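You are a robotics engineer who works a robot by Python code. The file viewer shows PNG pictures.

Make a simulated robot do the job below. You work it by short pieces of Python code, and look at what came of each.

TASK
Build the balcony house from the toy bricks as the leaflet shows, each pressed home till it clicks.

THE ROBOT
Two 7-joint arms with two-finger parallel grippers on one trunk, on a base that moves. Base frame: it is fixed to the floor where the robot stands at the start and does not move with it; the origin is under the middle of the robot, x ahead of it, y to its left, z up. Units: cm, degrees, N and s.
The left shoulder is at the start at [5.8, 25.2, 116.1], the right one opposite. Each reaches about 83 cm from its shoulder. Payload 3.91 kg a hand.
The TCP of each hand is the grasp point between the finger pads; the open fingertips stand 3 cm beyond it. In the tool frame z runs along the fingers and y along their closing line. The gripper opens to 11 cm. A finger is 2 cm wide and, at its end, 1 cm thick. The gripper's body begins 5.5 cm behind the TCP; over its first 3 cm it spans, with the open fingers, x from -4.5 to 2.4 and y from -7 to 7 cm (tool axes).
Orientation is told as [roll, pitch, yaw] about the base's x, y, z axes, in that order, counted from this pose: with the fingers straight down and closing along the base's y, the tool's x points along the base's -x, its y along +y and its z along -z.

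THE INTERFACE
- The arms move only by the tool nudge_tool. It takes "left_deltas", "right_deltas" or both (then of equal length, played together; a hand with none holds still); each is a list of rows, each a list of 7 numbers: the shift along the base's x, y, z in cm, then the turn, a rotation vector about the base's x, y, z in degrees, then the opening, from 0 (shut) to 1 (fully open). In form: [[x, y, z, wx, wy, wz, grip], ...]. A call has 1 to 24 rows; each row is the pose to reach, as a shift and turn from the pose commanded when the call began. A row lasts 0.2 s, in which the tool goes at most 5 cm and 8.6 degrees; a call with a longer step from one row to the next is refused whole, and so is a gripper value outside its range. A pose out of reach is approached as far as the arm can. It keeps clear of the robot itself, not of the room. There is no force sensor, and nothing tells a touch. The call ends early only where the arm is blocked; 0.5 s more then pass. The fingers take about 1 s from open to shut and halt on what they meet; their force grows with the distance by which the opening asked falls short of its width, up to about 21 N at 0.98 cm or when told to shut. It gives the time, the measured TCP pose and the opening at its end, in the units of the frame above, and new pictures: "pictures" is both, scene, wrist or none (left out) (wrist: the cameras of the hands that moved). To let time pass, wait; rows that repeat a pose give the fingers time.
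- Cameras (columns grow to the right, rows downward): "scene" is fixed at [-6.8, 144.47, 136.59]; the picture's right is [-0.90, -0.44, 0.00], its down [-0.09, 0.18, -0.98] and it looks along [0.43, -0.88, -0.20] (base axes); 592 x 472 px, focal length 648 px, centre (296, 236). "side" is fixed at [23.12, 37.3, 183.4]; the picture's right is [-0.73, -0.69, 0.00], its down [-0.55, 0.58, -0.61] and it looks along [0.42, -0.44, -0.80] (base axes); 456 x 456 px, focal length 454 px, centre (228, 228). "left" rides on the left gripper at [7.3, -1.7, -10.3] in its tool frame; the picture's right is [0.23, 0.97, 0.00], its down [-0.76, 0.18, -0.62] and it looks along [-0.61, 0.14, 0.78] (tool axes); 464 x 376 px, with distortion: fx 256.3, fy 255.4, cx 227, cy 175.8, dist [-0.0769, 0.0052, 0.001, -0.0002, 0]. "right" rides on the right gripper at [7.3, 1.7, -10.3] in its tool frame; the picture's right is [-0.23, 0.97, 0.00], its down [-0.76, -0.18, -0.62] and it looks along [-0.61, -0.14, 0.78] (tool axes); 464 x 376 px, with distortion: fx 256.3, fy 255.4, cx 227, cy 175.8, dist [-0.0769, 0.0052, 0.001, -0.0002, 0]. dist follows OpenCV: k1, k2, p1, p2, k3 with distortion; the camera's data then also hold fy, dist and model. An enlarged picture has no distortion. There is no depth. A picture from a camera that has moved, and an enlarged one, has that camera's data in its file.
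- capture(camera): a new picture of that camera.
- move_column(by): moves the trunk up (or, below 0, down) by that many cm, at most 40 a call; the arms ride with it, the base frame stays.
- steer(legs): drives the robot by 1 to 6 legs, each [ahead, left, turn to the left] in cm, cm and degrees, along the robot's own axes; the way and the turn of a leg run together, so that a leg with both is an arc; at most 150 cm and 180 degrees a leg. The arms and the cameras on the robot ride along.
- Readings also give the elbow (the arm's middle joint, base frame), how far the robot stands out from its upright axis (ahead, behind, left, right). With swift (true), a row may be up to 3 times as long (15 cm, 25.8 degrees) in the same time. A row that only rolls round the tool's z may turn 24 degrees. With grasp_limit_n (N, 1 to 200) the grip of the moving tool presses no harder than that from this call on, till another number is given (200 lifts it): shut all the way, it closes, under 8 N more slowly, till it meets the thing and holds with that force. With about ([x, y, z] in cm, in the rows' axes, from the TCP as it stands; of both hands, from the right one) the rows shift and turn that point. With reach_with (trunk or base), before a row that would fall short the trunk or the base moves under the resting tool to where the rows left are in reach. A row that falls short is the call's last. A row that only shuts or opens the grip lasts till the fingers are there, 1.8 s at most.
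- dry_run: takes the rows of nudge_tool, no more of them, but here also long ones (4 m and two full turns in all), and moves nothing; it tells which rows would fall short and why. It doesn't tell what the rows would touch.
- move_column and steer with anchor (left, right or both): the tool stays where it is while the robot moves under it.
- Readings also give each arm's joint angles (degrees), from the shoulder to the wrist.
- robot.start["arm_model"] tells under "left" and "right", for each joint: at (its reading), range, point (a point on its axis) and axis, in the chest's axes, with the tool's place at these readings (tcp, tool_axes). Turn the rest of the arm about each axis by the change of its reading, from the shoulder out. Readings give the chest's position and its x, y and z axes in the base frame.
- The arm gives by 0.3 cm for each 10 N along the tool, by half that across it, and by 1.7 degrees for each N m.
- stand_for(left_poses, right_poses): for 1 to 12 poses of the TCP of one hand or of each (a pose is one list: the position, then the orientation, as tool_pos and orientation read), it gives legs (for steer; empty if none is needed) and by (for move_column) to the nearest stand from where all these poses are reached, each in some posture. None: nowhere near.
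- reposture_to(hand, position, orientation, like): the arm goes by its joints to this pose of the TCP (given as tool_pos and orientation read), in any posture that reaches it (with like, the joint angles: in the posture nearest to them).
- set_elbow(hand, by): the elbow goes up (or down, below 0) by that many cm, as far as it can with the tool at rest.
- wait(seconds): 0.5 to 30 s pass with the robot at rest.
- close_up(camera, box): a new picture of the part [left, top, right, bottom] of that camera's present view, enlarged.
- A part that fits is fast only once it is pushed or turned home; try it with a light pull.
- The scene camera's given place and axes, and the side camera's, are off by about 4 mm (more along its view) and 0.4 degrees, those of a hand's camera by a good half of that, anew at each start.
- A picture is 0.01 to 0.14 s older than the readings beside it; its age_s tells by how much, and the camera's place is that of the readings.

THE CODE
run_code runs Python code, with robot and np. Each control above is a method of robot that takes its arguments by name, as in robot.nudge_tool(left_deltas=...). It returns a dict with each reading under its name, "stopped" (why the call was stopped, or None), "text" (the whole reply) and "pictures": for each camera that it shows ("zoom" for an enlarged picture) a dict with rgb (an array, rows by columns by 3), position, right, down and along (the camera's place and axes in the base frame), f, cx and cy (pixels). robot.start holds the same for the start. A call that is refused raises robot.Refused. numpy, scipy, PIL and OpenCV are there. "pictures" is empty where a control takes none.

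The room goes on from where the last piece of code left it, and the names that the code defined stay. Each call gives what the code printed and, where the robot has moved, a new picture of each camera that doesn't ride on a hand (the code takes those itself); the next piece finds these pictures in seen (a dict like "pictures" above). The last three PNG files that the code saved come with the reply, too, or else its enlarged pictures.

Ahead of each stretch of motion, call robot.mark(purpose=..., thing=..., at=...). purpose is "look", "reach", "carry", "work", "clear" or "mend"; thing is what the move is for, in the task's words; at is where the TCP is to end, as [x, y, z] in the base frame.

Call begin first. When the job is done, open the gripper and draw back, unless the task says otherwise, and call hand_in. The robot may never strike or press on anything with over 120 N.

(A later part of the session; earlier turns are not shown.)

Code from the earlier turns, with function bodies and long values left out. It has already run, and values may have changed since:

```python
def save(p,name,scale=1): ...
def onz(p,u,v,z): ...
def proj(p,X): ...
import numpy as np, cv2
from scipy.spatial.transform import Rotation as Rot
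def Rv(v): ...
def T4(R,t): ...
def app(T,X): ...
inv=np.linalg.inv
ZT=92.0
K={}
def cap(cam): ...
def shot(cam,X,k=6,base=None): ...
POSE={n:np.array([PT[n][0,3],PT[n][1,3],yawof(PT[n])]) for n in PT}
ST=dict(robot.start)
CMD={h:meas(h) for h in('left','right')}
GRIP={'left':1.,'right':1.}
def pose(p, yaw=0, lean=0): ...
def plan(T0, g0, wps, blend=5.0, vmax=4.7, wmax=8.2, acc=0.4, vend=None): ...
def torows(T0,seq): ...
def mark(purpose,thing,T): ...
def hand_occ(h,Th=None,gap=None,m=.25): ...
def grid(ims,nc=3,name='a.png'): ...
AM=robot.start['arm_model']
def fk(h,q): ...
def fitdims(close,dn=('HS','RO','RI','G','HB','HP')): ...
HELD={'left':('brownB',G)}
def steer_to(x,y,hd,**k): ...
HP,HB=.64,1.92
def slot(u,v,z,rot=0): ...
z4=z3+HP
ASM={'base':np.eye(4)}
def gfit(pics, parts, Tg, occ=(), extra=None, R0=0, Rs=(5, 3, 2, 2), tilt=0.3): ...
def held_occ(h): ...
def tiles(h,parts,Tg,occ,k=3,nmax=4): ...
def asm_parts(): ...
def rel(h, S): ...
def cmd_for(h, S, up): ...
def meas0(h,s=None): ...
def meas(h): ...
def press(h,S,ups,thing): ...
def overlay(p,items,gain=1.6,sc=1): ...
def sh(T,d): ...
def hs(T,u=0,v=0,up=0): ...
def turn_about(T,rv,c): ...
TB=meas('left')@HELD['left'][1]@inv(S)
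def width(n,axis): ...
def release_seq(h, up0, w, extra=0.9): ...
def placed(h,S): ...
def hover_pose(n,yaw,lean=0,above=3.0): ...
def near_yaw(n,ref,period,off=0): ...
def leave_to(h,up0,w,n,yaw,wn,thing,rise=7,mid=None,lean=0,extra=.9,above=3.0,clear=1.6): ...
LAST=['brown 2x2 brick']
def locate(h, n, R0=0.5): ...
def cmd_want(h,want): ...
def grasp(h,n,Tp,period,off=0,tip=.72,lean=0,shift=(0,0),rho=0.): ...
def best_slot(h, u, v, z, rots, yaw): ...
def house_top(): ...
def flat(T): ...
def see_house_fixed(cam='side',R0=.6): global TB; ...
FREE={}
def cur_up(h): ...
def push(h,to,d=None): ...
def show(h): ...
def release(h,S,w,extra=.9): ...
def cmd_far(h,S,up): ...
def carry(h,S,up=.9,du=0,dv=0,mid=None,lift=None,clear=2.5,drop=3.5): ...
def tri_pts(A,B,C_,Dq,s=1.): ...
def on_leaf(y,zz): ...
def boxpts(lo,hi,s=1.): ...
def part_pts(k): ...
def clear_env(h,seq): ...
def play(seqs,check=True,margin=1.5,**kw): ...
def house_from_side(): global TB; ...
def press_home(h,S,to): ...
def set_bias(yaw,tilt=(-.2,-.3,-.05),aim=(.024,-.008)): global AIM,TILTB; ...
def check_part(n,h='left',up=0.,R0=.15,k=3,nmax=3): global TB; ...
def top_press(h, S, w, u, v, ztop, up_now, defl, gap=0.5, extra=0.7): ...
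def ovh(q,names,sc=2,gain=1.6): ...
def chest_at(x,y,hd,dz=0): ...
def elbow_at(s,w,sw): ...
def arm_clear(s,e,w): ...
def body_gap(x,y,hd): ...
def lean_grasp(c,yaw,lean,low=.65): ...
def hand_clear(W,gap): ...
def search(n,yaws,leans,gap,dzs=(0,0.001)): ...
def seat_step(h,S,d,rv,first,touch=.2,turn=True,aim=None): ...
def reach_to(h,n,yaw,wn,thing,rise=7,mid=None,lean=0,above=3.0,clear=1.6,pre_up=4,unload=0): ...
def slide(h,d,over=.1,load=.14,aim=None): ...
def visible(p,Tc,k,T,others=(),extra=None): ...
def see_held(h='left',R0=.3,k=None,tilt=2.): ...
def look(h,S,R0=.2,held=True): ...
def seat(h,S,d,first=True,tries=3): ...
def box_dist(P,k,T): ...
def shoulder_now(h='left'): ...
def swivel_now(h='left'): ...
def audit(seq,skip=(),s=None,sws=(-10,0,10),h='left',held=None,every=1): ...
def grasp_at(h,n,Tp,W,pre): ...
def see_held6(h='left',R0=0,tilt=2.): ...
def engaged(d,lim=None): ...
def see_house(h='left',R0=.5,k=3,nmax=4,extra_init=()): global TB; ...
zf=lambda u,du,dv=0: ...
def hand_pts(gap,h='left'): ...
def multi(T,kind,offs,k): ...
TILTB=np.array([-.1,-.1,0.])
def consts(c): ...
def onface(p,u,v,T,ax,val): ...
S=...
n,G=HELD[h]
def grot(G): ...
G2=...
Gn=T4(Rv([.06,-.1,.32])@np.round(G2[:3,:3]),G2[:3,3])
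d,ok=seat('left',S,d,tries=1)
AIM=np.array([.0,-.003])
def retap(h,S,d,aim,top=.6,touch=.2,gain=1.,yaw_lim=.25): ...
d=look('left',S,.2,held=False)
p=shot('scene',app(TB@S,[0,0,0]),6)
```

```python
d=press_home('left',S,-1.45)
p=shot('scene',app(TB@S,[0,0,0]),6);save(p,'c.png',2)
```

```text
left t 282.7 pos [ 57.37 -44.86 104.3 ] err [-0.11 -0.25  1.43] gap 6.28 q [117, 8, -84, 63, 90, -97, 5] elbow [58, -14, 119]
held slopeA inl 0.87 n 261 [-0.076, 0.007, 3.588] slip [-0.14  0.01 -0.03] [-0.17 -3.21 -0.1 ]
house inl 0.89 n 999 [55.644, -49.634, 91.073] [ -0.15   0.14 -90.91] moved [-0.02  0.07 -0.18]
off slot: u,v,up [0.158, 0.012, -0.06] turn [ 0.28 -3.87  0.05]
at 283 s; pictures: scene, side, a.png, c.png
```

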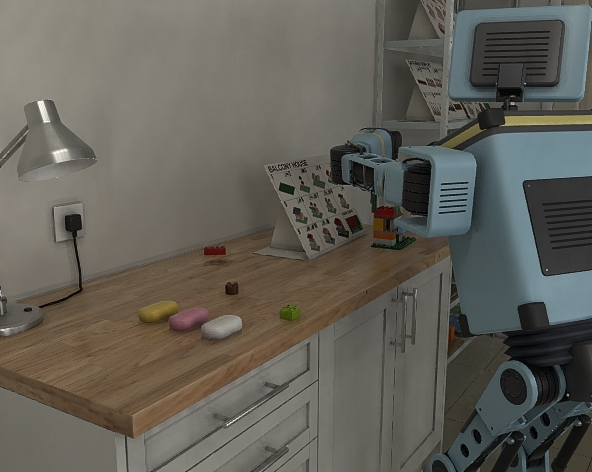

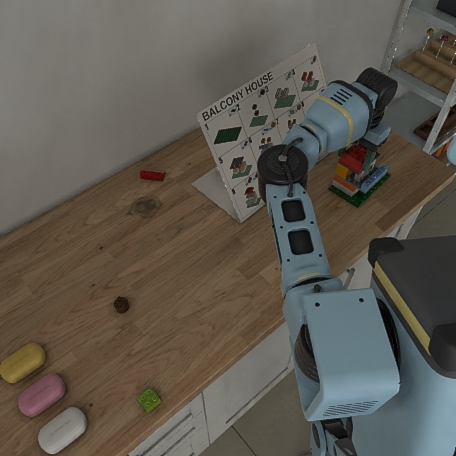

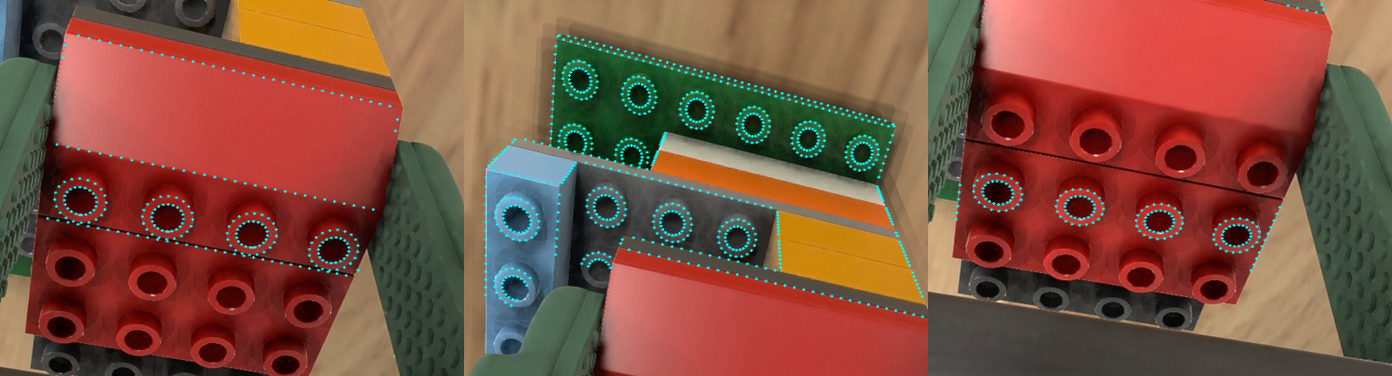

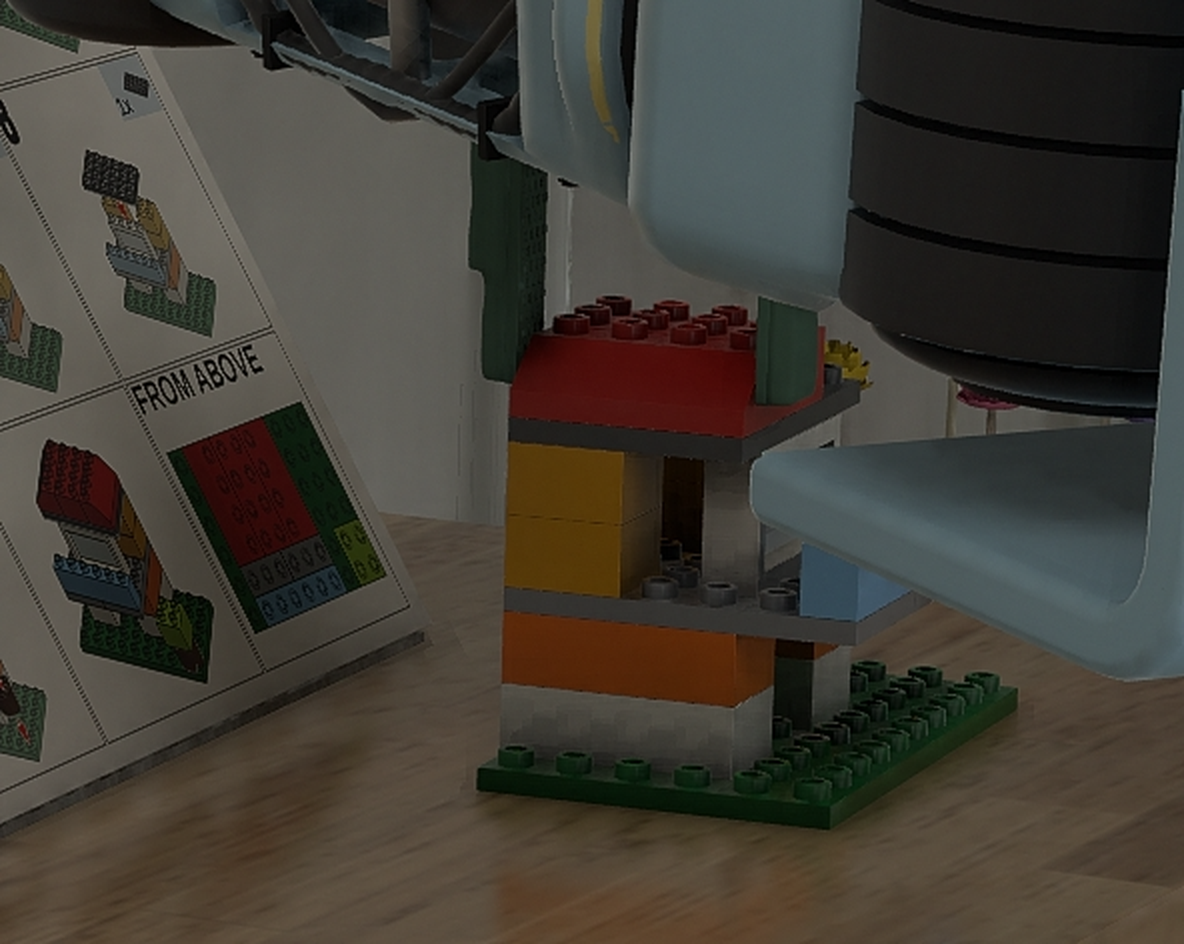

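```python
Th=meas('left');pics=multi(TB@S,K['slopeA'],[[1.6,0,1.1],[-1.6,0,1.1]],4.5)
T,inl,ims,c=gfit(pics,[(K['slopeA'],np.eye(4))],TB@S,[],hand_occ('left',m=.12),R0=0,tilt=1.)
HELD['left']=('slopeA',inv(Th)@T);print(inl,c,HELD['left'][1][:3,3]);d=rel('left',S);grid(ims)
FREE['z']+=HELD['left'][1][2,3]-3.588
S4b=(19.0,-15.6,-40.4);sb=app(chest_at(*S4b),AM['left']['point'][1]);print(sb,body_gap(*S4b))
yw=near_yaw('slopeB',-56,180,90);print(yw)
for ln in(0,8,12,16):
    W=pose([0,0,0],yw,ln);W[:3,3]=np.array([POSE['slopeB'][0],POSE['slopeB'][1],ZT+.6])-W[:3,2]*3.
    audit([(hover_pose('slopeB',yw,ln,2.8),8/11),(W,8/11)],skip=('slopeB',),s=sb)
```

```text
0.8228155339805825 412 [ 0.07 -0.    3.53]
off slot: u,v,up [0.013, 0.0, -0.007] turn [ 0.04 -0.7  -0.03]
[ 39.88  -0.38 116.21] 4.7225428734854225
-56.008129497212465
0 [ 99.  -12.5  98.8] leaf 7.6 wall 1.6 table 4.9/13.2 round 32.0 d 60 arm [2.1, 2.1, 2.1]
1 [ 99.  -12.5  94.6] leaf 6.1 wall 1.6 table 0.8/9.1 round 30.4 d 60 arm [2.1, 2.1, 2.1]
0 [ 98.8 -12.1  98.7] leaf 7.6 wall 2.4 table 4.7/13.0 round 29.9 d 58 arm [4.1, 4.1, 4.1]
1 [ 98.8 -12.1  94.6] leaf 6.0 wall 2.4 table 0.6/8.9 round 28.3 d 58 arm [4.1, 4.1, 4.1]
0 [ 98.7 -11.9  98.7] leaf 7.5 wall 2.7 table 4.7/12.8 round 28.9 d 57 arm [5.1, 5.1, 5.1]
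1 [ 98.7 -11.9  94.6] leaf 6.0 wall 2.7 table 0.5/8.7 round 27.4 d 57 arm [5.1, 5.1, 5.1]
0 [ 98.6 -11.8  98.7] leaf 7.5 wall 3.0 table 4.6/12.6 round 27.9 d 56 arm [6.0, 6.0, 6.0]
1 [ 98.6 -11.8  94.5] leaf 5.9 wall 3.0 table 0.5/8.5 round 26.5 d 56 arm [6.0, 6.0, 6.0]
at 283 s; pictures: a.png
```

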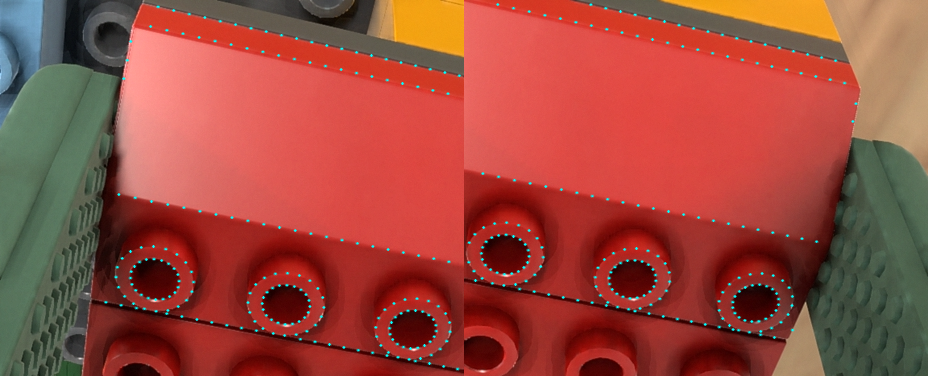

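```python
release('left',S,6.37)
C=CMD['left'];g=GRIP['left'];g2=8/11;LAST[0]='red roof slope'
Hb=hover_pose('slopeB',yw,10,2.8)
mark('reach',LAST[0],sh(Hb,[0,0,-4.1]))
P1=pose([75,1.0,103.5],-58,10)
seq=plan(C,g,[(sh(C,[0,0,1.6]),g),(sh(C,[0,2,3.0]),g),(pose([63,-14,106],-70,5),g2),(P1,g2)],blend=7)
audit(seq,every=3)
audit([(sh(P1,[8,-6.2,0]),g2)],s=sb)
play({'left':seq})
steer_to(*S4b)
print(shoulder_now(),swivel_now(),body_gap(*ST['robot x, y, heading']))
C=CMD['left'];seq=plan(C,g2,[(sh(Hb,[-3,1.5,2.5]),g2),(Hb,g2)],blend=4,vend=.3)
audit(seq,every=2)
play({'left':seq})
Tp,inl=locate('left','slopeB')
house_from_side()
```

```text
left t 283.5 pos [ 57.29 -44.92 104.33] err [-0.03 -0.2   0.15] gap 7.28 q [117, 8, -84, 63, 90, -98, 5] elbow [58, -14, 119]
0 [ 57.5 -44.7 105.1] leaf 11.0 wall 39.5 table 11.1/19.5 slopeA 0.3 d 58 arm [16.8, 17.6, 17.6]
3 [ 59.1 -34.3 106.8] leaf 10.7 wall 38.9 table 12.9/21.2 slopeA 7.5 d 49 arm [15.8, 16.7, 17.6]
6 [ 61.6 -21.1 106.3] leaf 8.7 wall 37.7 table 12.3/20.6 slopeA 19.8 d 41 arm [16.1, 16.7, 17.5]
9 [ 67.1  -8.9 105.1] leaf 9.5 wall 33.8 table 11.1/19.4 round 24.8 d 38 arm [15.7, 16.6, 16.6]
12 [ 74.3   0.1 103.6] leaf 13.7 wall 28.0 table 9.6/17.8 round 16.6 d 42 arm [15.0, 17.6, 17.6]
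0 [ 83.   -5.2 103.5] leaf 7.7 wall 18.8 table 9.5/17.7 slopeB 13.9 d 42 arm [10.6, 10.6, 10.6]
clearance leaflet, wall [ 7.63 27.45]
left t 286.7 pos [ 75.1    0.81 103.61] err [ 0.18 -0.14  0.21] gap 7.94 q [106, 88, -73, 108, 92, -89, 2] elbow [56, 29, 117]
base [19.01, -15.97, -40.5] [46.0, 28.0, 64.6, 64.9]
left t 288.5 pos [ 83.24  -5.75 103.73] err [ 0.18 -0.14  0.21] gap 7.94 q [106, 88, -73, 108, 92, -89, 3] elbow [64, 22, 117]
right t 288.5 pos [ 19.22 -69.81 110.03] err [-0.06  0.18  0.09] gap 11.01 q [124, 85, -78, 124, -76, 108, -138] elbow [-10, -67, 119]
[ 39.53  -0.24 117.15] -6.0 4.658726980930784
0 [ 84.3  -6.  103.2] leaf 6.8 wall 17.5 table 9.1/17.4 slopeB 12.6 d 43 arm [9.5, 9.5, 9.5]
2 [ 90.4  -8.4 102.1] leaf 6.1 wall 11.2 table 8.1/16.3 slopeB 7.9 d 50 arm [7.2, 7.2, 7.2]
4 [ 96.8 -11.1 100.2] leaf 7.9 wall 4.5 table 6.2/14.4 slopeB 4.0 d 56 arm [6.5, 6.5, 6.5]
6 [ 98.7 -12.   98.7] leaf 7.5 wall 2.6 table 4.7/12.9 slopeB 2.5 d 58 arm [4.6, 4.6, 4.6]
clearance leaflet, wall [6.1  2.55]
left t 290.2 pos [ 98.82 -12.15  98.98] err [ 0.21 -0.35  0.15] gap 7.94 q [106, 60, -75, 61, 86, -86, -16] elbow [72, 8, 115]
slopeB inl 0.97 n 336 [99.061, -12.484, 91.109] 33.78 moved [ 0.04 -0.03  0.06] -0.21
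side house inl 0.75 [ 55.73 -49.78  91.05] -90.74 vs [ 55.64 -49.63  91.11] -90.91
at 290 s; pictures: scene, side, a.png
```

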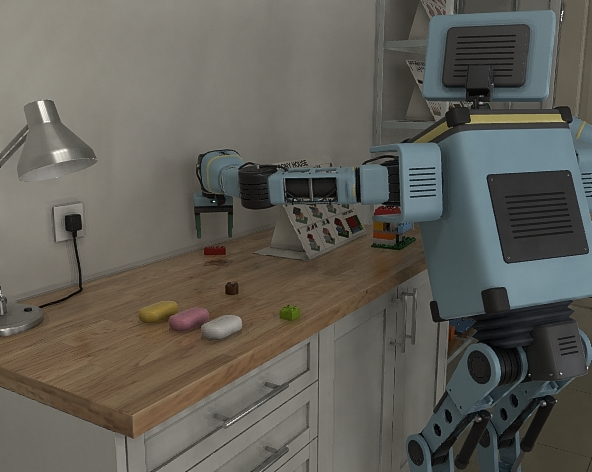

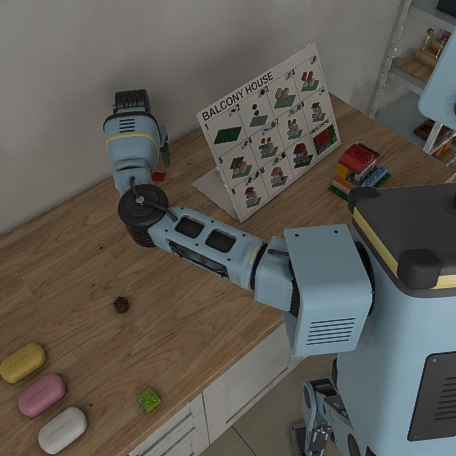

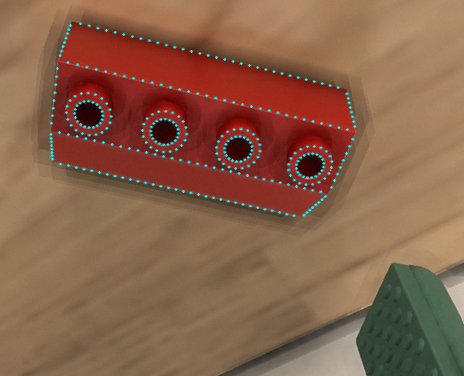

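```python
ims=grasp('left','slopeB',Tp,180,off=90,tip=0.6,lean=10);grid(ims,name='b.png')
G=HELD['left'][1];print(ST['left_finger_gap'],grot(T4(Rot.from_euler('y',10,degrees=True).as_matrix()@G[:3,:3],[0,0,0])),grot(T4(Rot.from_euler('y',-10,degrees=True).as_matrix()@G[:3,:3],[0,0,0])))
set_bias(-90,tilt=(-.1,-.2,-.03),aim=(.012,-.003))
S=best_slot('left',6,4,z4,(90,),-90.8)
print('falls toward',(TB@S)[:3,:3]@[0,-1,0])
ERRS=(np.array([.0,-.22,0.1]),np.array([.1,.1,-.1]))
Th=hs(cmd_far('left',S,1.0),.5,0,0);C=CMD['left']
wps=[(sh(C,[0,0,1.5]),0),(sh(C,[-4,2,6]),0),(pose([84,-4,104],-62,10),0),(pose([69,-9,107],-75,10),0),(pose([62,-30,108.5],-88,10),0),(hs(Th,-.5,0,2.9),0),(hs(Th,.2,0,1.3),0),(Th,0)]
seq=plan(C,0,wps,blend=6,vend=.2)
for T,g in seq[-9:]:
    P=app(T@HELD['left'][1],part_pts(K['slopeB']));print(T[:3,3].round(1),round(min(box_dist(P,K[n],TB@ASM[n]).min() for n in ASM),2),end=' | ')
print();audit(seq,held=6.3,every=2)
```

```text
clearance leaflet, wall [5.98 2.69]
left t 292.3 pos [ 98.62 -11.92  94.87] err [ 0.26 -0.34  0.37] gap 6.26 q [101, 61, -75, 62, 85, -81, -16] elbow [72, 9, 113]
held slopeB inl 0.90 n 299 [0.172, -0.008, 3.579] slip [ 0.02  0.02 -0.23] [ 0.05 -0.06  0.03]
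6.26 [ 0.15 18.84 -0.08] [ 0.17 -1.16 -0.06]
falls toward [-0.01 -1.    0.  ]
[ 62.7 -28.2 108.3] 13.0 | [ 61.4 -32.7 108.4] 8.65 | [ 60.4 -37.3 108.3] 4.33 | [ 59.4 -41.8 108.3] 1.67 | [ 58.4 -45.9 108.2] 1.54 | [ 57.7 -49.1 107.9] 1.31 | [ 57.4 -51.1 107.1] 0.5 | [ 57.4 -51.3 105.7] 0.35 | [ 57.4 -51.2 105.2] 0.28 | 
0 [ 98.5 -11.7  95.5] leaf 7.0 wall 2.9 table 1.4/9.6 round 27.7 d 57 arm [5.0, 5.0, 5.0]
2 [ 93.8  -9.3 100.4] leaf 8.2 wall 7.7 table 6.3/14.5 round 25.8 d 53 arm [7.4, 7.4, 7.4]
4 [ 85.9  -5.5 103.3] leaf 7.7 wall 15.8 table 9.3/17.5 round 22.5 d 45 arm [9.9, 9.9, 9.9]
6 [ 77.   -6.3 105.4] leaf 8.0 wall 24.4 table 11.4/19.6 round 23.2 d 37 arm [12.6, 12.6, 12.6]
8 [ 69.1 -10.9 107. ] leaf 6.6 wall 31.6 table 13.0/21.2 round 27.5 d 31 arm [15.4, 15.4, 15.4]
10 [ 65.5 -19.4 107.7] leaf 6.7 wall 34.2 table 13.7/21.9 slopeA 22.0 d 31 arm [14.2, 15.0, 15.9]
12 [ 62.7 -28.2 108.3] leaf 9.2 wall 36.1 table 14.3/22.5 slopeA 13.6 d 35 arm [11.4, 12.9, 14.5]
14 [ 60.4 -37.3 108.3] leaf 10.8 wall 37.5 table 14.3/22.5 slopeA 5.2 d 41 arm [7.7, 10.2, 13.0]
16 [ 58.4 -45.9 108.2] leaf 12.0 wall 38.5 table 14.1/22.4 slopeA 2.1 d 47 arm [6.6, 8.6, 11.0]
18 [ 57.4 -51.1 107.1] leaf 12.2 wall 39.0 table 13.0/21.3 red 1.4 d 52 arm [8.6, 10.2, 12.2]
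20 [ 57.4 -51.2 105.2] leaf 11.3 wall 39.0 table 11.1/19.4 red 0.8 d 51 arm [8.0, 9.5, 11.6]
at 292 s; pictures: scene, side, b.png
```

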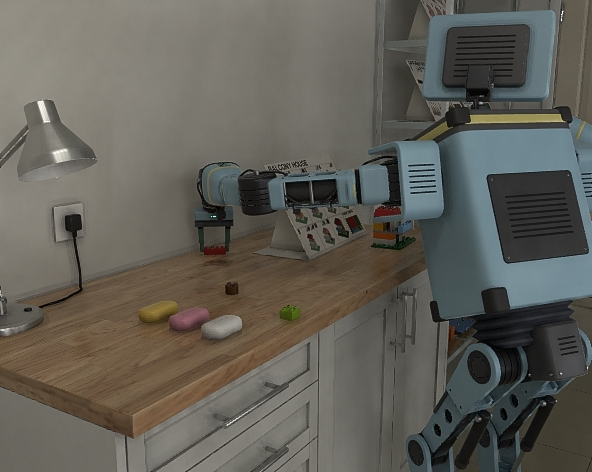

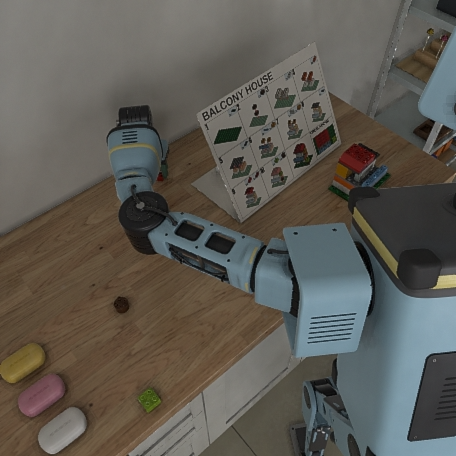

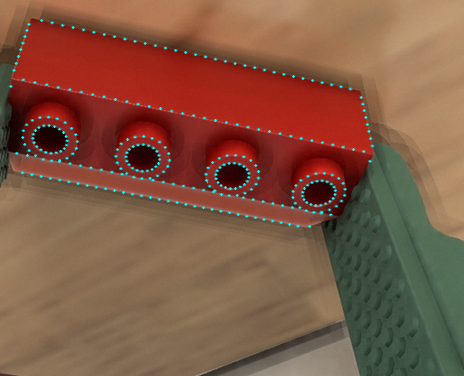

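```python
Th=hs(cmd_far('left',S,1.0),.65,0,0)
wps=[(sh(C,[0,0,1.5]),0),(sh(C,[-4,2,6]),0),(pose([84,-4,104],-62,10),0),(pose([69,-9,107],-75,10),0),(pose([62,-30,108.7],-88,10),0),(hs(Th,.2,0,3.3),0),(hs(Th,.3,0,1.3),0),(Th,0)]
seq=plan(C,0,wps,blend=5,vend=.2)
print([round(min(box_dist(app(T@HELD['left'][1],part_pts(K['slopeB'])),K[n],TB@ASM[n]).min() for n in ASM),2) for T,g in seq[-8:]])
mark('carry',LAST[0],cmd_far('left',S,0))
play({'left':seq+[seq[-1]]})
Gb=HELD['left'][1].copy()
d=look('left',S,.4)
```

```text
[np.float64(6.86), np.float64(2.96), np.float64(1.95), np.float64(1.89), np.float64(1.63), np.float64(0.76), np.float64(0.53), np.float64(0.43)]
clearance leaflet, wall [5.62 2.88]
left t 297.2 pos [ 57.4  -51.5  105.55] err [ 0.23 -0.26  0.38] gap 6.26 q [114, 10, -79, 83, 86, -93, 22] elbow [67, -20, 118]
held slopeB inl 0.89 n 299 [0.188, -0.025, 3.558] slip [ 0.02 -0.02 -0.02] [0.37 0.23 0.22]
house inl 0.91 n 908 [55.885, -49.569, 91.19] [ -0.07   0.04 -90.84] moved [0.1  0.14 0.08]
off slot: u,v,up [0.792, 0.089, 1.218] turn [-0.58  0.11 -0.79]
at 297 s; pictures: scene, side, a.png
```

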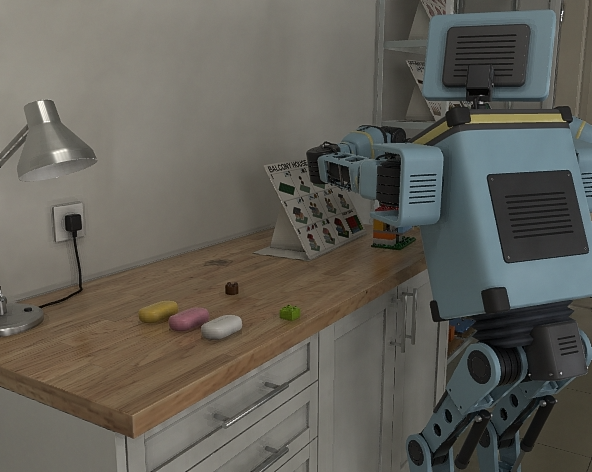

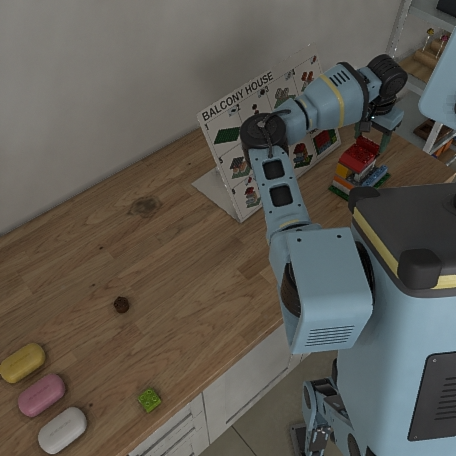

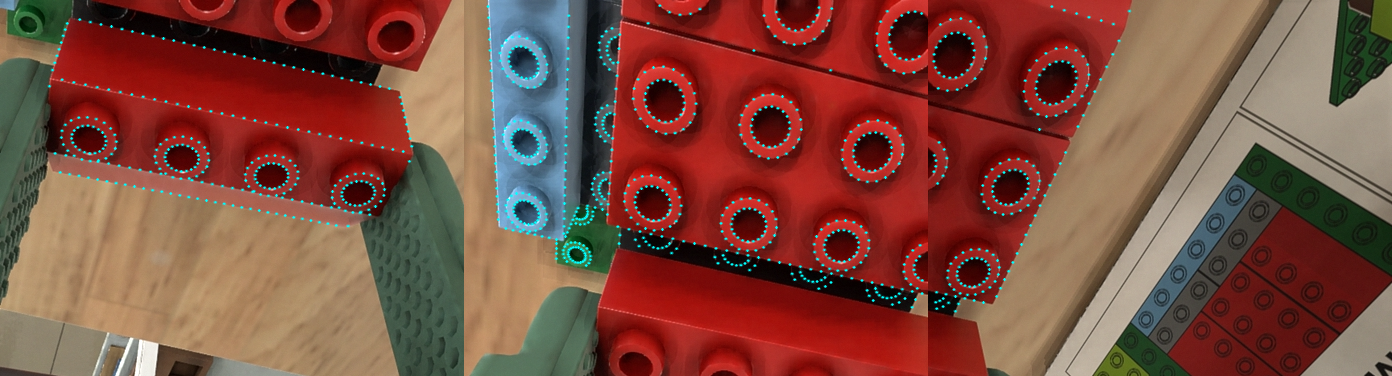

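```python
d=(d[0],d[1]+np.array([.15,-.1,.1]));AIM=np.array([-.005,.0])
d,ok=seat('left',S,d,tries=1);print(ok)
p=shot('side',app(TB@S,[0,0,0]),6);save(p,'s.png',2)
```

```text
left t 298.5 pos [ 57.38 -50.76 104.71] err [ 0.01 -0.36  0.47] gap 6.26 q [113, 11, -79, 86, 86, -92, 24] elbow [67, -19, 118]
house inl 0.92 n 924 [55.713, -49.694, 91.129] [ -0.     0.   -90.68] moved [-0.17 -0.12 -0.06]
off slot: u,v,up [0.016, -0.017, 0.355] turn [-0.59 -0.1  -0.21]
True
at 298 s; pictures: scene, side, a.png, s.png
```

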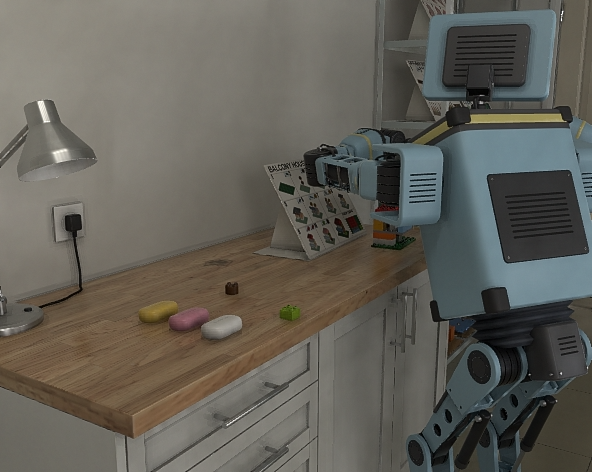

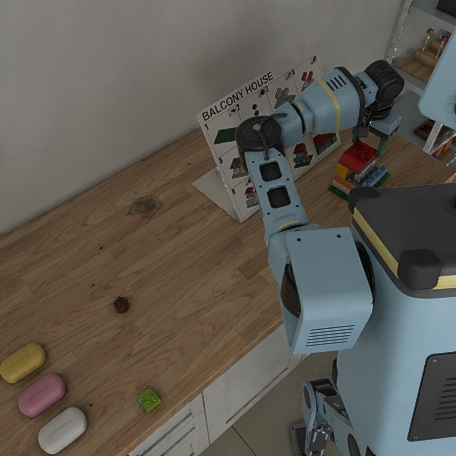

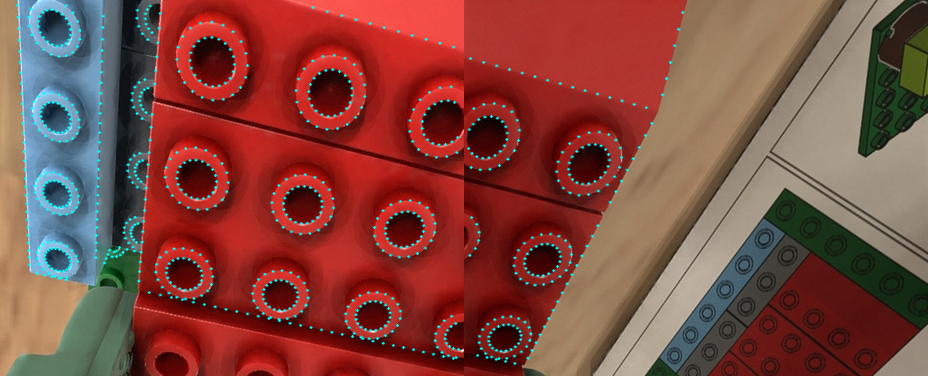

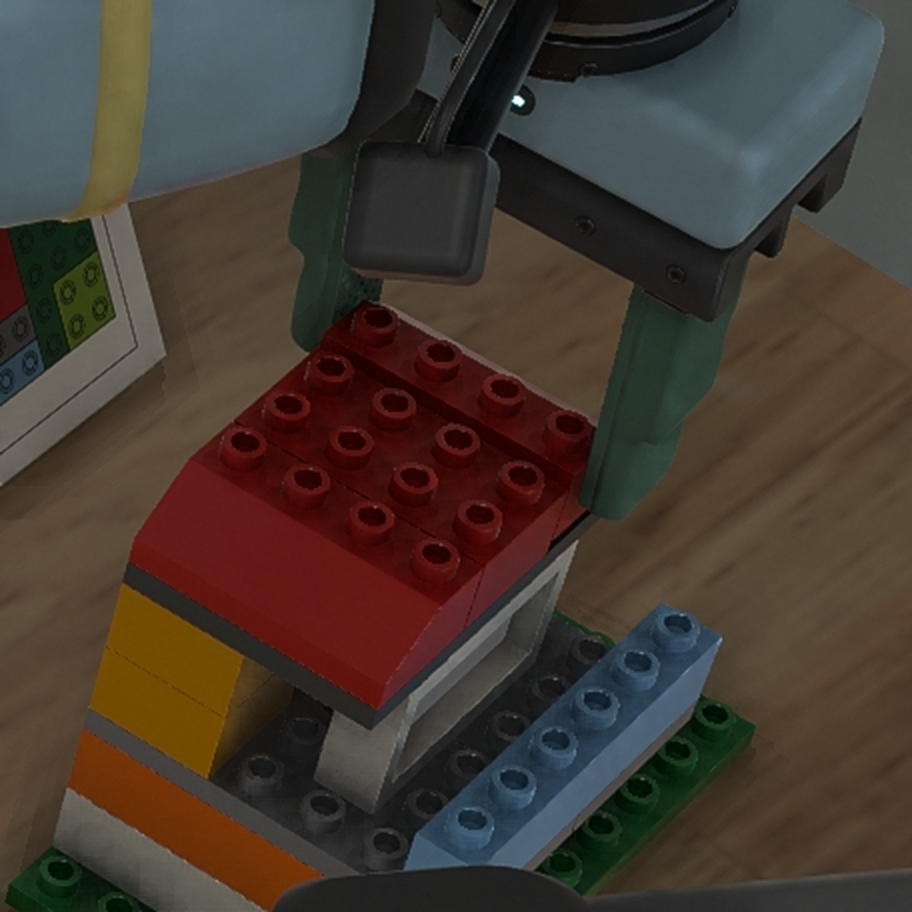

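```python
C=CMD['left'].copy();u0=cur_up('left');to=-1.45;n_=6;G0=HELD['left'][1].copy()
mark('work',LAST[0],sh(C,[0,0,-u0]))
play({'left':[(hs(C,.09*(i+1)/n_,0,(to-u0)*(i+1)/n_),0.) for i in range(n_)]},check=False)
i2=see_house('left',R0=.25)
Th=meas('left');occ=[(K[m],TB@ASM[m]) for m in('red','slopeA')];best=None
for u_ in(0,.15,.3):
    T0=TB@T4(np.eye(3),[0,0,u_])@S;pics=multi(T0,K['slopeB'],[[1.6,0.8,1.9],[-1.6,0.8,1.9]],4.5)
    r=gfit(pics,[(K['slopeB'],np.eye(4))],T0,occ,hand_occ('left',m=.12),R0=0,tilt=.5)
    print(u_,r[1],r[3],(inv(TB)@r[0])[:3,3]-S[:3,3])
    if best is None or r[1]>best[1]: best=r
HELD['left']=('slopeB',inv(Th)@best[0]);d=rel('left',S);print(HELD['left'][1][:3,3]-G0[:3,3]);grid(best[2]+i2)
p=shot('side',app(TB@S,[0,0,0]),6);save(p,'s.png',2)
p=shot('left',app(TB@S,[0,1.6,1.9]),2.6);save(p,'l.png',2)
```

```text
left t 299.9 pos [ 57.32 -50.71 104.18] err [ 0.09 -0.23  1.61] gap 6.29 q [113, 11, -79, 86, 85, -92, 24] elbow [67, -19, 117]
house inl 0.92 n 925 [55.801, -49.61, 91.086] [ -0.06   0.31 -90.68] moved [ 0.09  0.08 -0.04]
0 0.8631921824104235 307 [0.05 0.01 0.  ]
0.15 0.30994152046783624 342 [-0.04  0.03  0.15]
0.3 0.21965317919075145 346 [-0.06 -0.08  0.31]
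off slot: u,v,up [0.051, 0.006, 0.005] turn [ 0.12 -1.1   0.08]
[-0.04  0.02 -0.1 ]
at 300 s; pictures: scene, side, a.png, s.png, l.png
```

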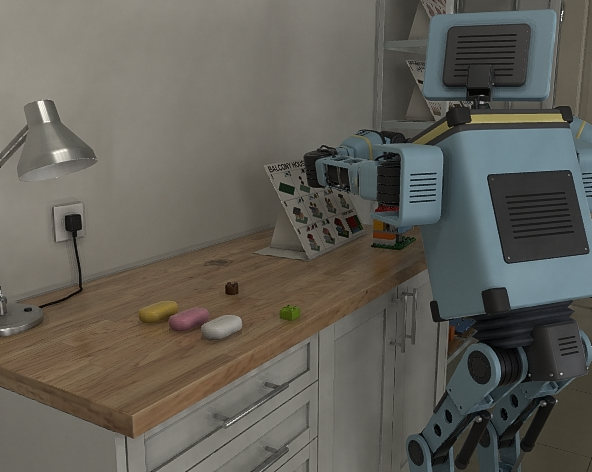

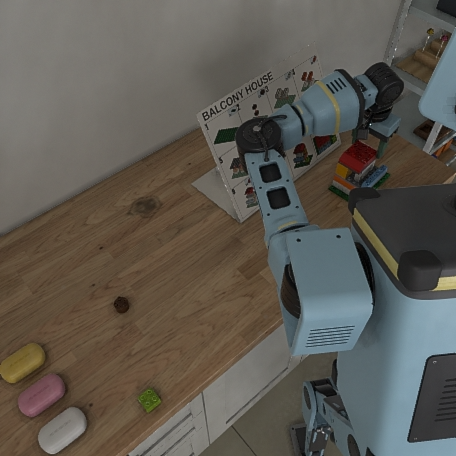

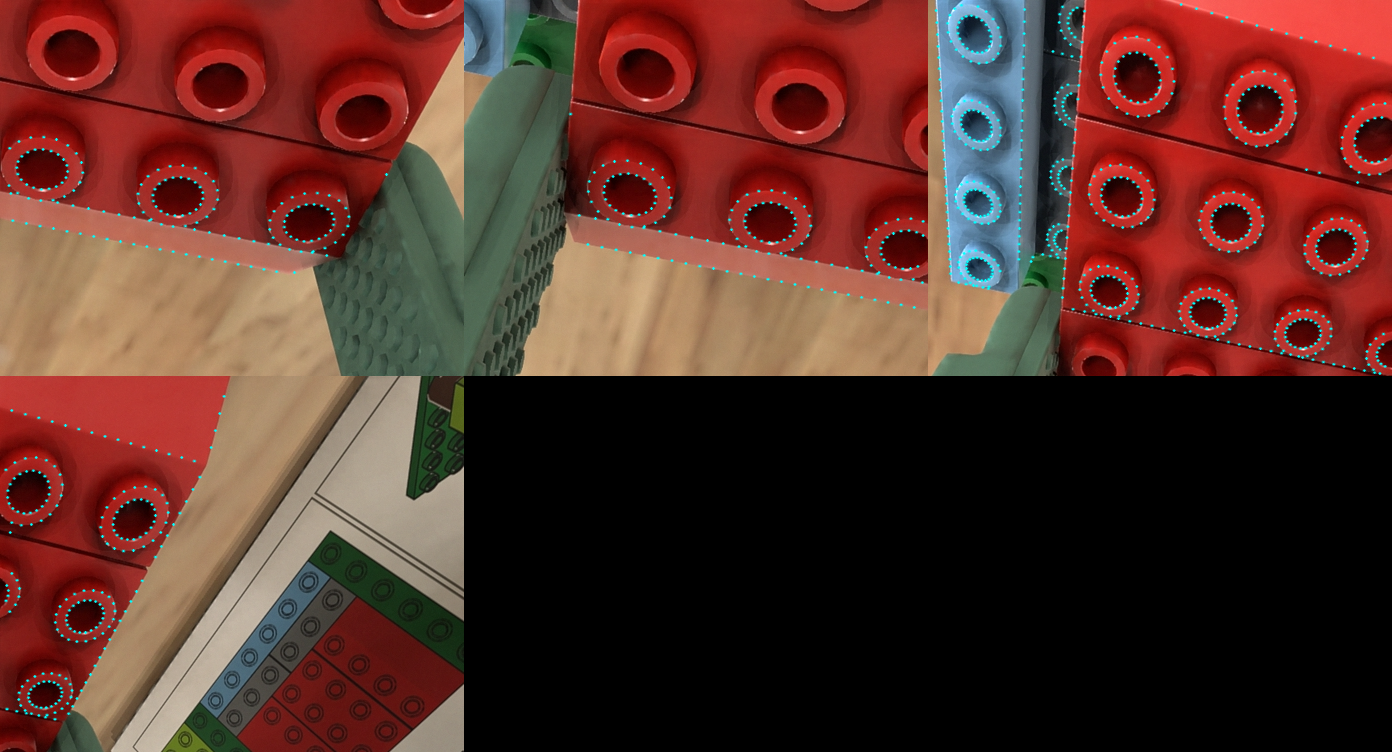

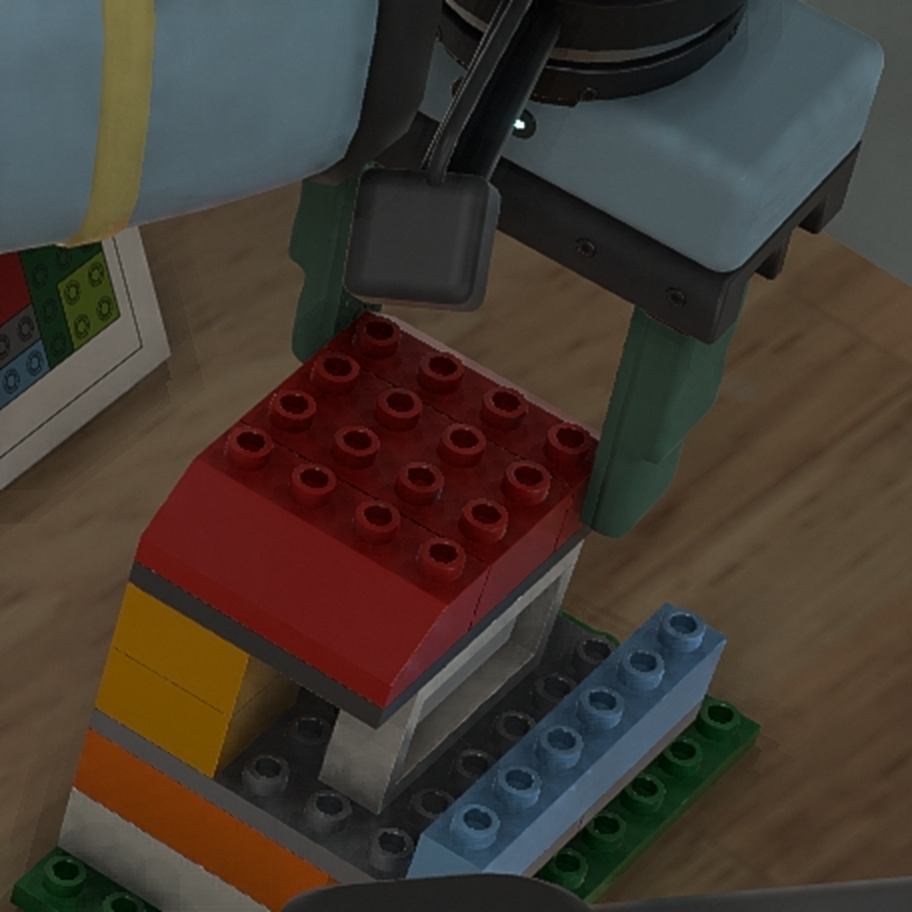

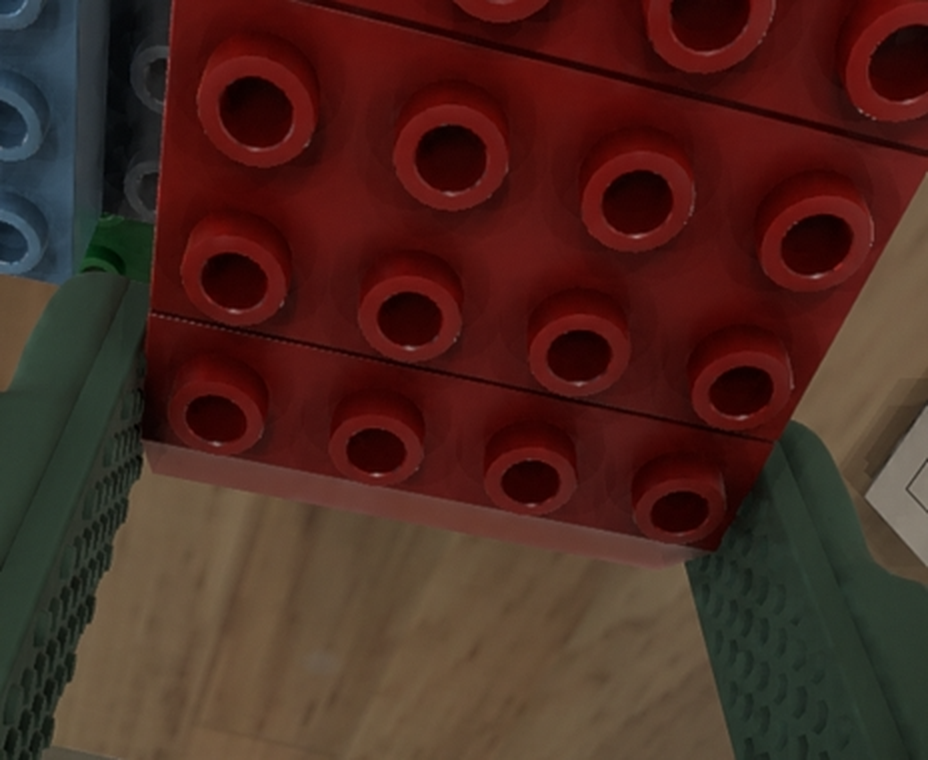

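```python
FREE['z']+=HELD['left'][1][2,3]-G0[2,3]
def tipose(c,zb,yaw,lean,tip=.6):
    W=pose([0,0,0],yaw,lean);W[:3,3]=np.array([c[0],c[1],zb+tip])-W[:3,2]*3.;return W
ct=app(TB,slot(9,1,0)[:3,3]);print(ct)
ASM['slopeB']=S
for ln in(0,-6,-10,-14):
    for zb in(HP,HP+HB):
        W=tipose(ct,91.1+zb,-90.7,ln);print(ln,zb,end=' ');audit([(W,4.2/11)],skip=('round','lime'))
        print('    ',robot.dry_run(left_deltas=torows(CMD['left'],[(sh(CMD['left'],[0,0,4]),0),(sh(W,[0,0,8]),0),(W,0)]))['text'][:150],' cam',app(inv(TB),app(W,[7.3,-1.7,-10.3])).round(1))
print(POSE['round'],POSE['lime'])
M=pose([66,-10,107],-70,0)
for n_,yws in(('round',(-68.99,21.0,-45)),('lime',(-96.2,-6.2))):
    for y_ in yws:
        for ln in(-8,):
            W=tipose(POSE[n_],91.1,y_,ln);print(n_,y_,ln,robot.dry_run(left_deltas=torows(CMD['left'],[(M,0),(pose([70,12,105],-60,0),0),(sh(W,[0,0,6]),0),(W,0)]))['text'][:420])
del ASM['slopeB']
```

```text
[ 52.53 -55.97  91.05]
0 0.64 0 [ 52.5 -56.   95.3] leaf 12.3 wall 43.2 table 1.4/9.8 base 0.4 d 57 arm [11.6, 12.6, 14.0]
     every row is in reach  cam [-1.  -4.9 14.5]
0 2.56 0 [ 52.5 -56.   97.3] leaf 12.9 wall 43.2 table 3.4/11.7 slopeB 0.7 d 57 arm [12.0, 13.0, 14.5]
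     every row is in reach  cam [-1.  -4.9 16.5]
-6 0.64 0 [ 52.5 -56.3  95.3] leaf 12.2 wall 43.1 table 1.3/9.6 base 0.3 d 60 arm [12.7, 14.1, 14.6]
     every row is in reach  cam [ 0.4 -4.9 15.2]
-6 2.56 0 [ 52.5 -56.3  97.2] leaf 12.8 wall 43.1 table 3.3/11.6 slopeB 1.6 d 59 arm [13.7, 15.0, 16.2]
     every row is in reach  cam [ 0.4 -4.9 17.2]
-10 0.64 0 [ 52.5 -56.5  95.3] leaf 12.2 wall 43.0 table 1.3/9.5 base 0.2 d 61 arm [13.0, 13.9, 14.4]
     every row is in reach  cam [ 1.4 -4.9 15.6]
-10 2.56 0 [ 52.5 -56.5  97.2] leaf 12.8 wall 43.0 table 3.2/11.4 base 2.1 d 61 arm [14.0, 15.6, 16.1]
     every row is in reach  cam [ 1.4 -4.9 17.5]
-14 0.64 0 [ 52.5 -56.7  95.3] leaf 12.2 wall 42.9 table 1.2/9.3 base 0.1 d 63 arm [13.3, 13.6, 14.0]
     left hand would fall short: row 2, 3 (row 2: the arm would meet the robot's body; short by 0.9 cm and 3.0 degrees; no clear posture reaches the last p  cam [ 2.4 -4.9 15.9]
-14 2.56 0 [ 52.5 -56.7  97.2] leaf 12.8 wall 42.9 table 3.1/11.2 base 2.1 d 62 arm [14.2, 15.3, 15.7]
     left hand would fall short: row 2, 3 (row 2: the arm would meet the robot's body; short by 1.0 cm and 3.0 degrees; no clear posture reaches the last p  cam [ 2.4 -4.9 17.9]
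[  73.44   18.99 -158.99] [ 53.2   28.28 -96.23]
round -68.99 -8 every row is in reach
round 21.0 -8 every row is in reach
round -45 -8 every row is in reach
lime -96.2 -8 left hand would fall short: row 3, 4 (row 3: joint 2, 6 at its end (1 is at the shoulder); short by 9.1 cm and 14.0 degrees; another posture of the arm reaches the last pose; with reach_with the robot looks for a place from which the rows are in reach)
lime -6.2 -8 left hand would fall short: row 3, 4 (row 3: joint 2, 6 at its end (1 is at the shoulder); short by 7.9 cm and 19.0 degrees; another posture of the arm reaches the last pose; with reach_with the robot looks for a place from which the rows are in reach)
at 300 s; pictures: scene, side
```

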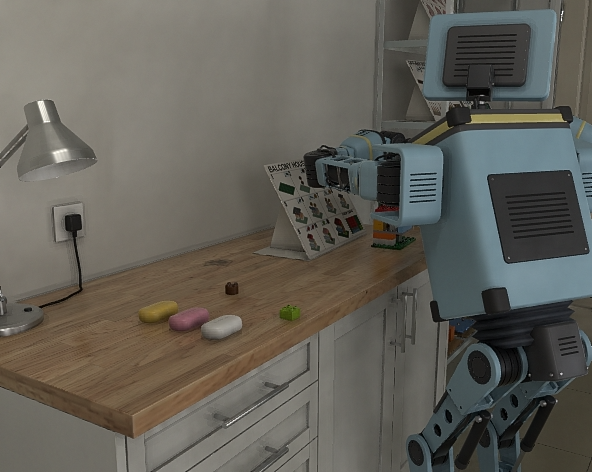

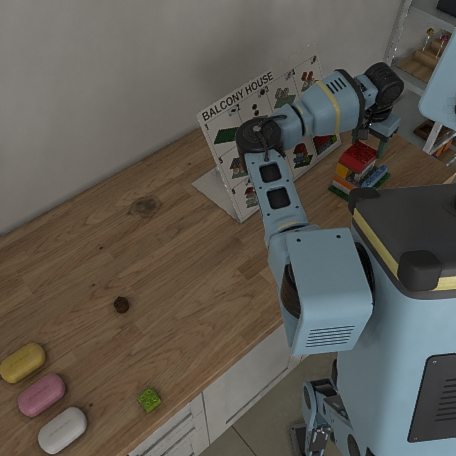

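```python
for st in [(14.6,-29.3,-26),(14.1,-30.4,-25)]:
    s=app(chest_at(*st),AM['left']['point'][1]);print(st,round(body_gap(*st),1),s.round(1))
    for nm,w in(('tree',(52.5,-59.0,113.5)),('lime',(52.9,25.3,113.5)),('limeH',(52.9,25.3,121)),('round',(74.5,16.2,113.5))):
        e=elbow_at(s,np.array(w),0);print('  ',nm,round(np.linalg.norm(w-s),1),'j2~',round(np.degrees(np.arctan2(e[1]-s[1],e[0]-s[0]))-st[2]+5))
p=cap('right');save(p,'r.png',2)
p=cap('scene');q=overlay(p,[]) if False else None
from PIL import Image,ImageDraw
im=Image.fromarray(p['rgb']).resize((1184,944),Image.LANCZOS);dr=ImageDraw.Draw(im)
for X in([-0.3,-88,0],[28.5,-82,0],[0,-100,0],[30,-100,0],[45,-100,0]):
    u=proj(p,np.array(X,float))[0]*2;print(X,u)
ps=cap('side');print('shelf post foot by side camera',[onz(ps,371,112,z).round(0) for z in(0,40,91)])
p=cap('left');save(p,'l.png',2)
```

```text
(14.6, -29.3, -26) 10.3 [ 31.   -9.4 116.2]
   tree 54.1 j2~ -4
   lime 41.1 j2~ 136
   limeH 41.3 j2~ 136
   round 50.5 j2~ 98
(14.1, -30.4, -25) 10.9 [ 30.2 -10.2 116.2]
   tree 53.7 j2~ -4
   lime 42.2 j2~ 134
   limeH 42.4 j2~ 134
   round 51.6 j2~ 96
[-0.3, -88, 0] [1128.6   975.74]
[28.5, -82, 0] [959.84 952.74]
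[0, -100, 0] [1131.91  942.19]
[30, -100, 0] [969.64 905.07]
[45, -100, 0] [894.49 887.87]
shelf post foot by side camera [array([ 117., -193.,    0.]), array([  96., -142.,   40.]), array([ 70., -79.,  91.])]
at 300 s; pictures: r.png, l.png
```

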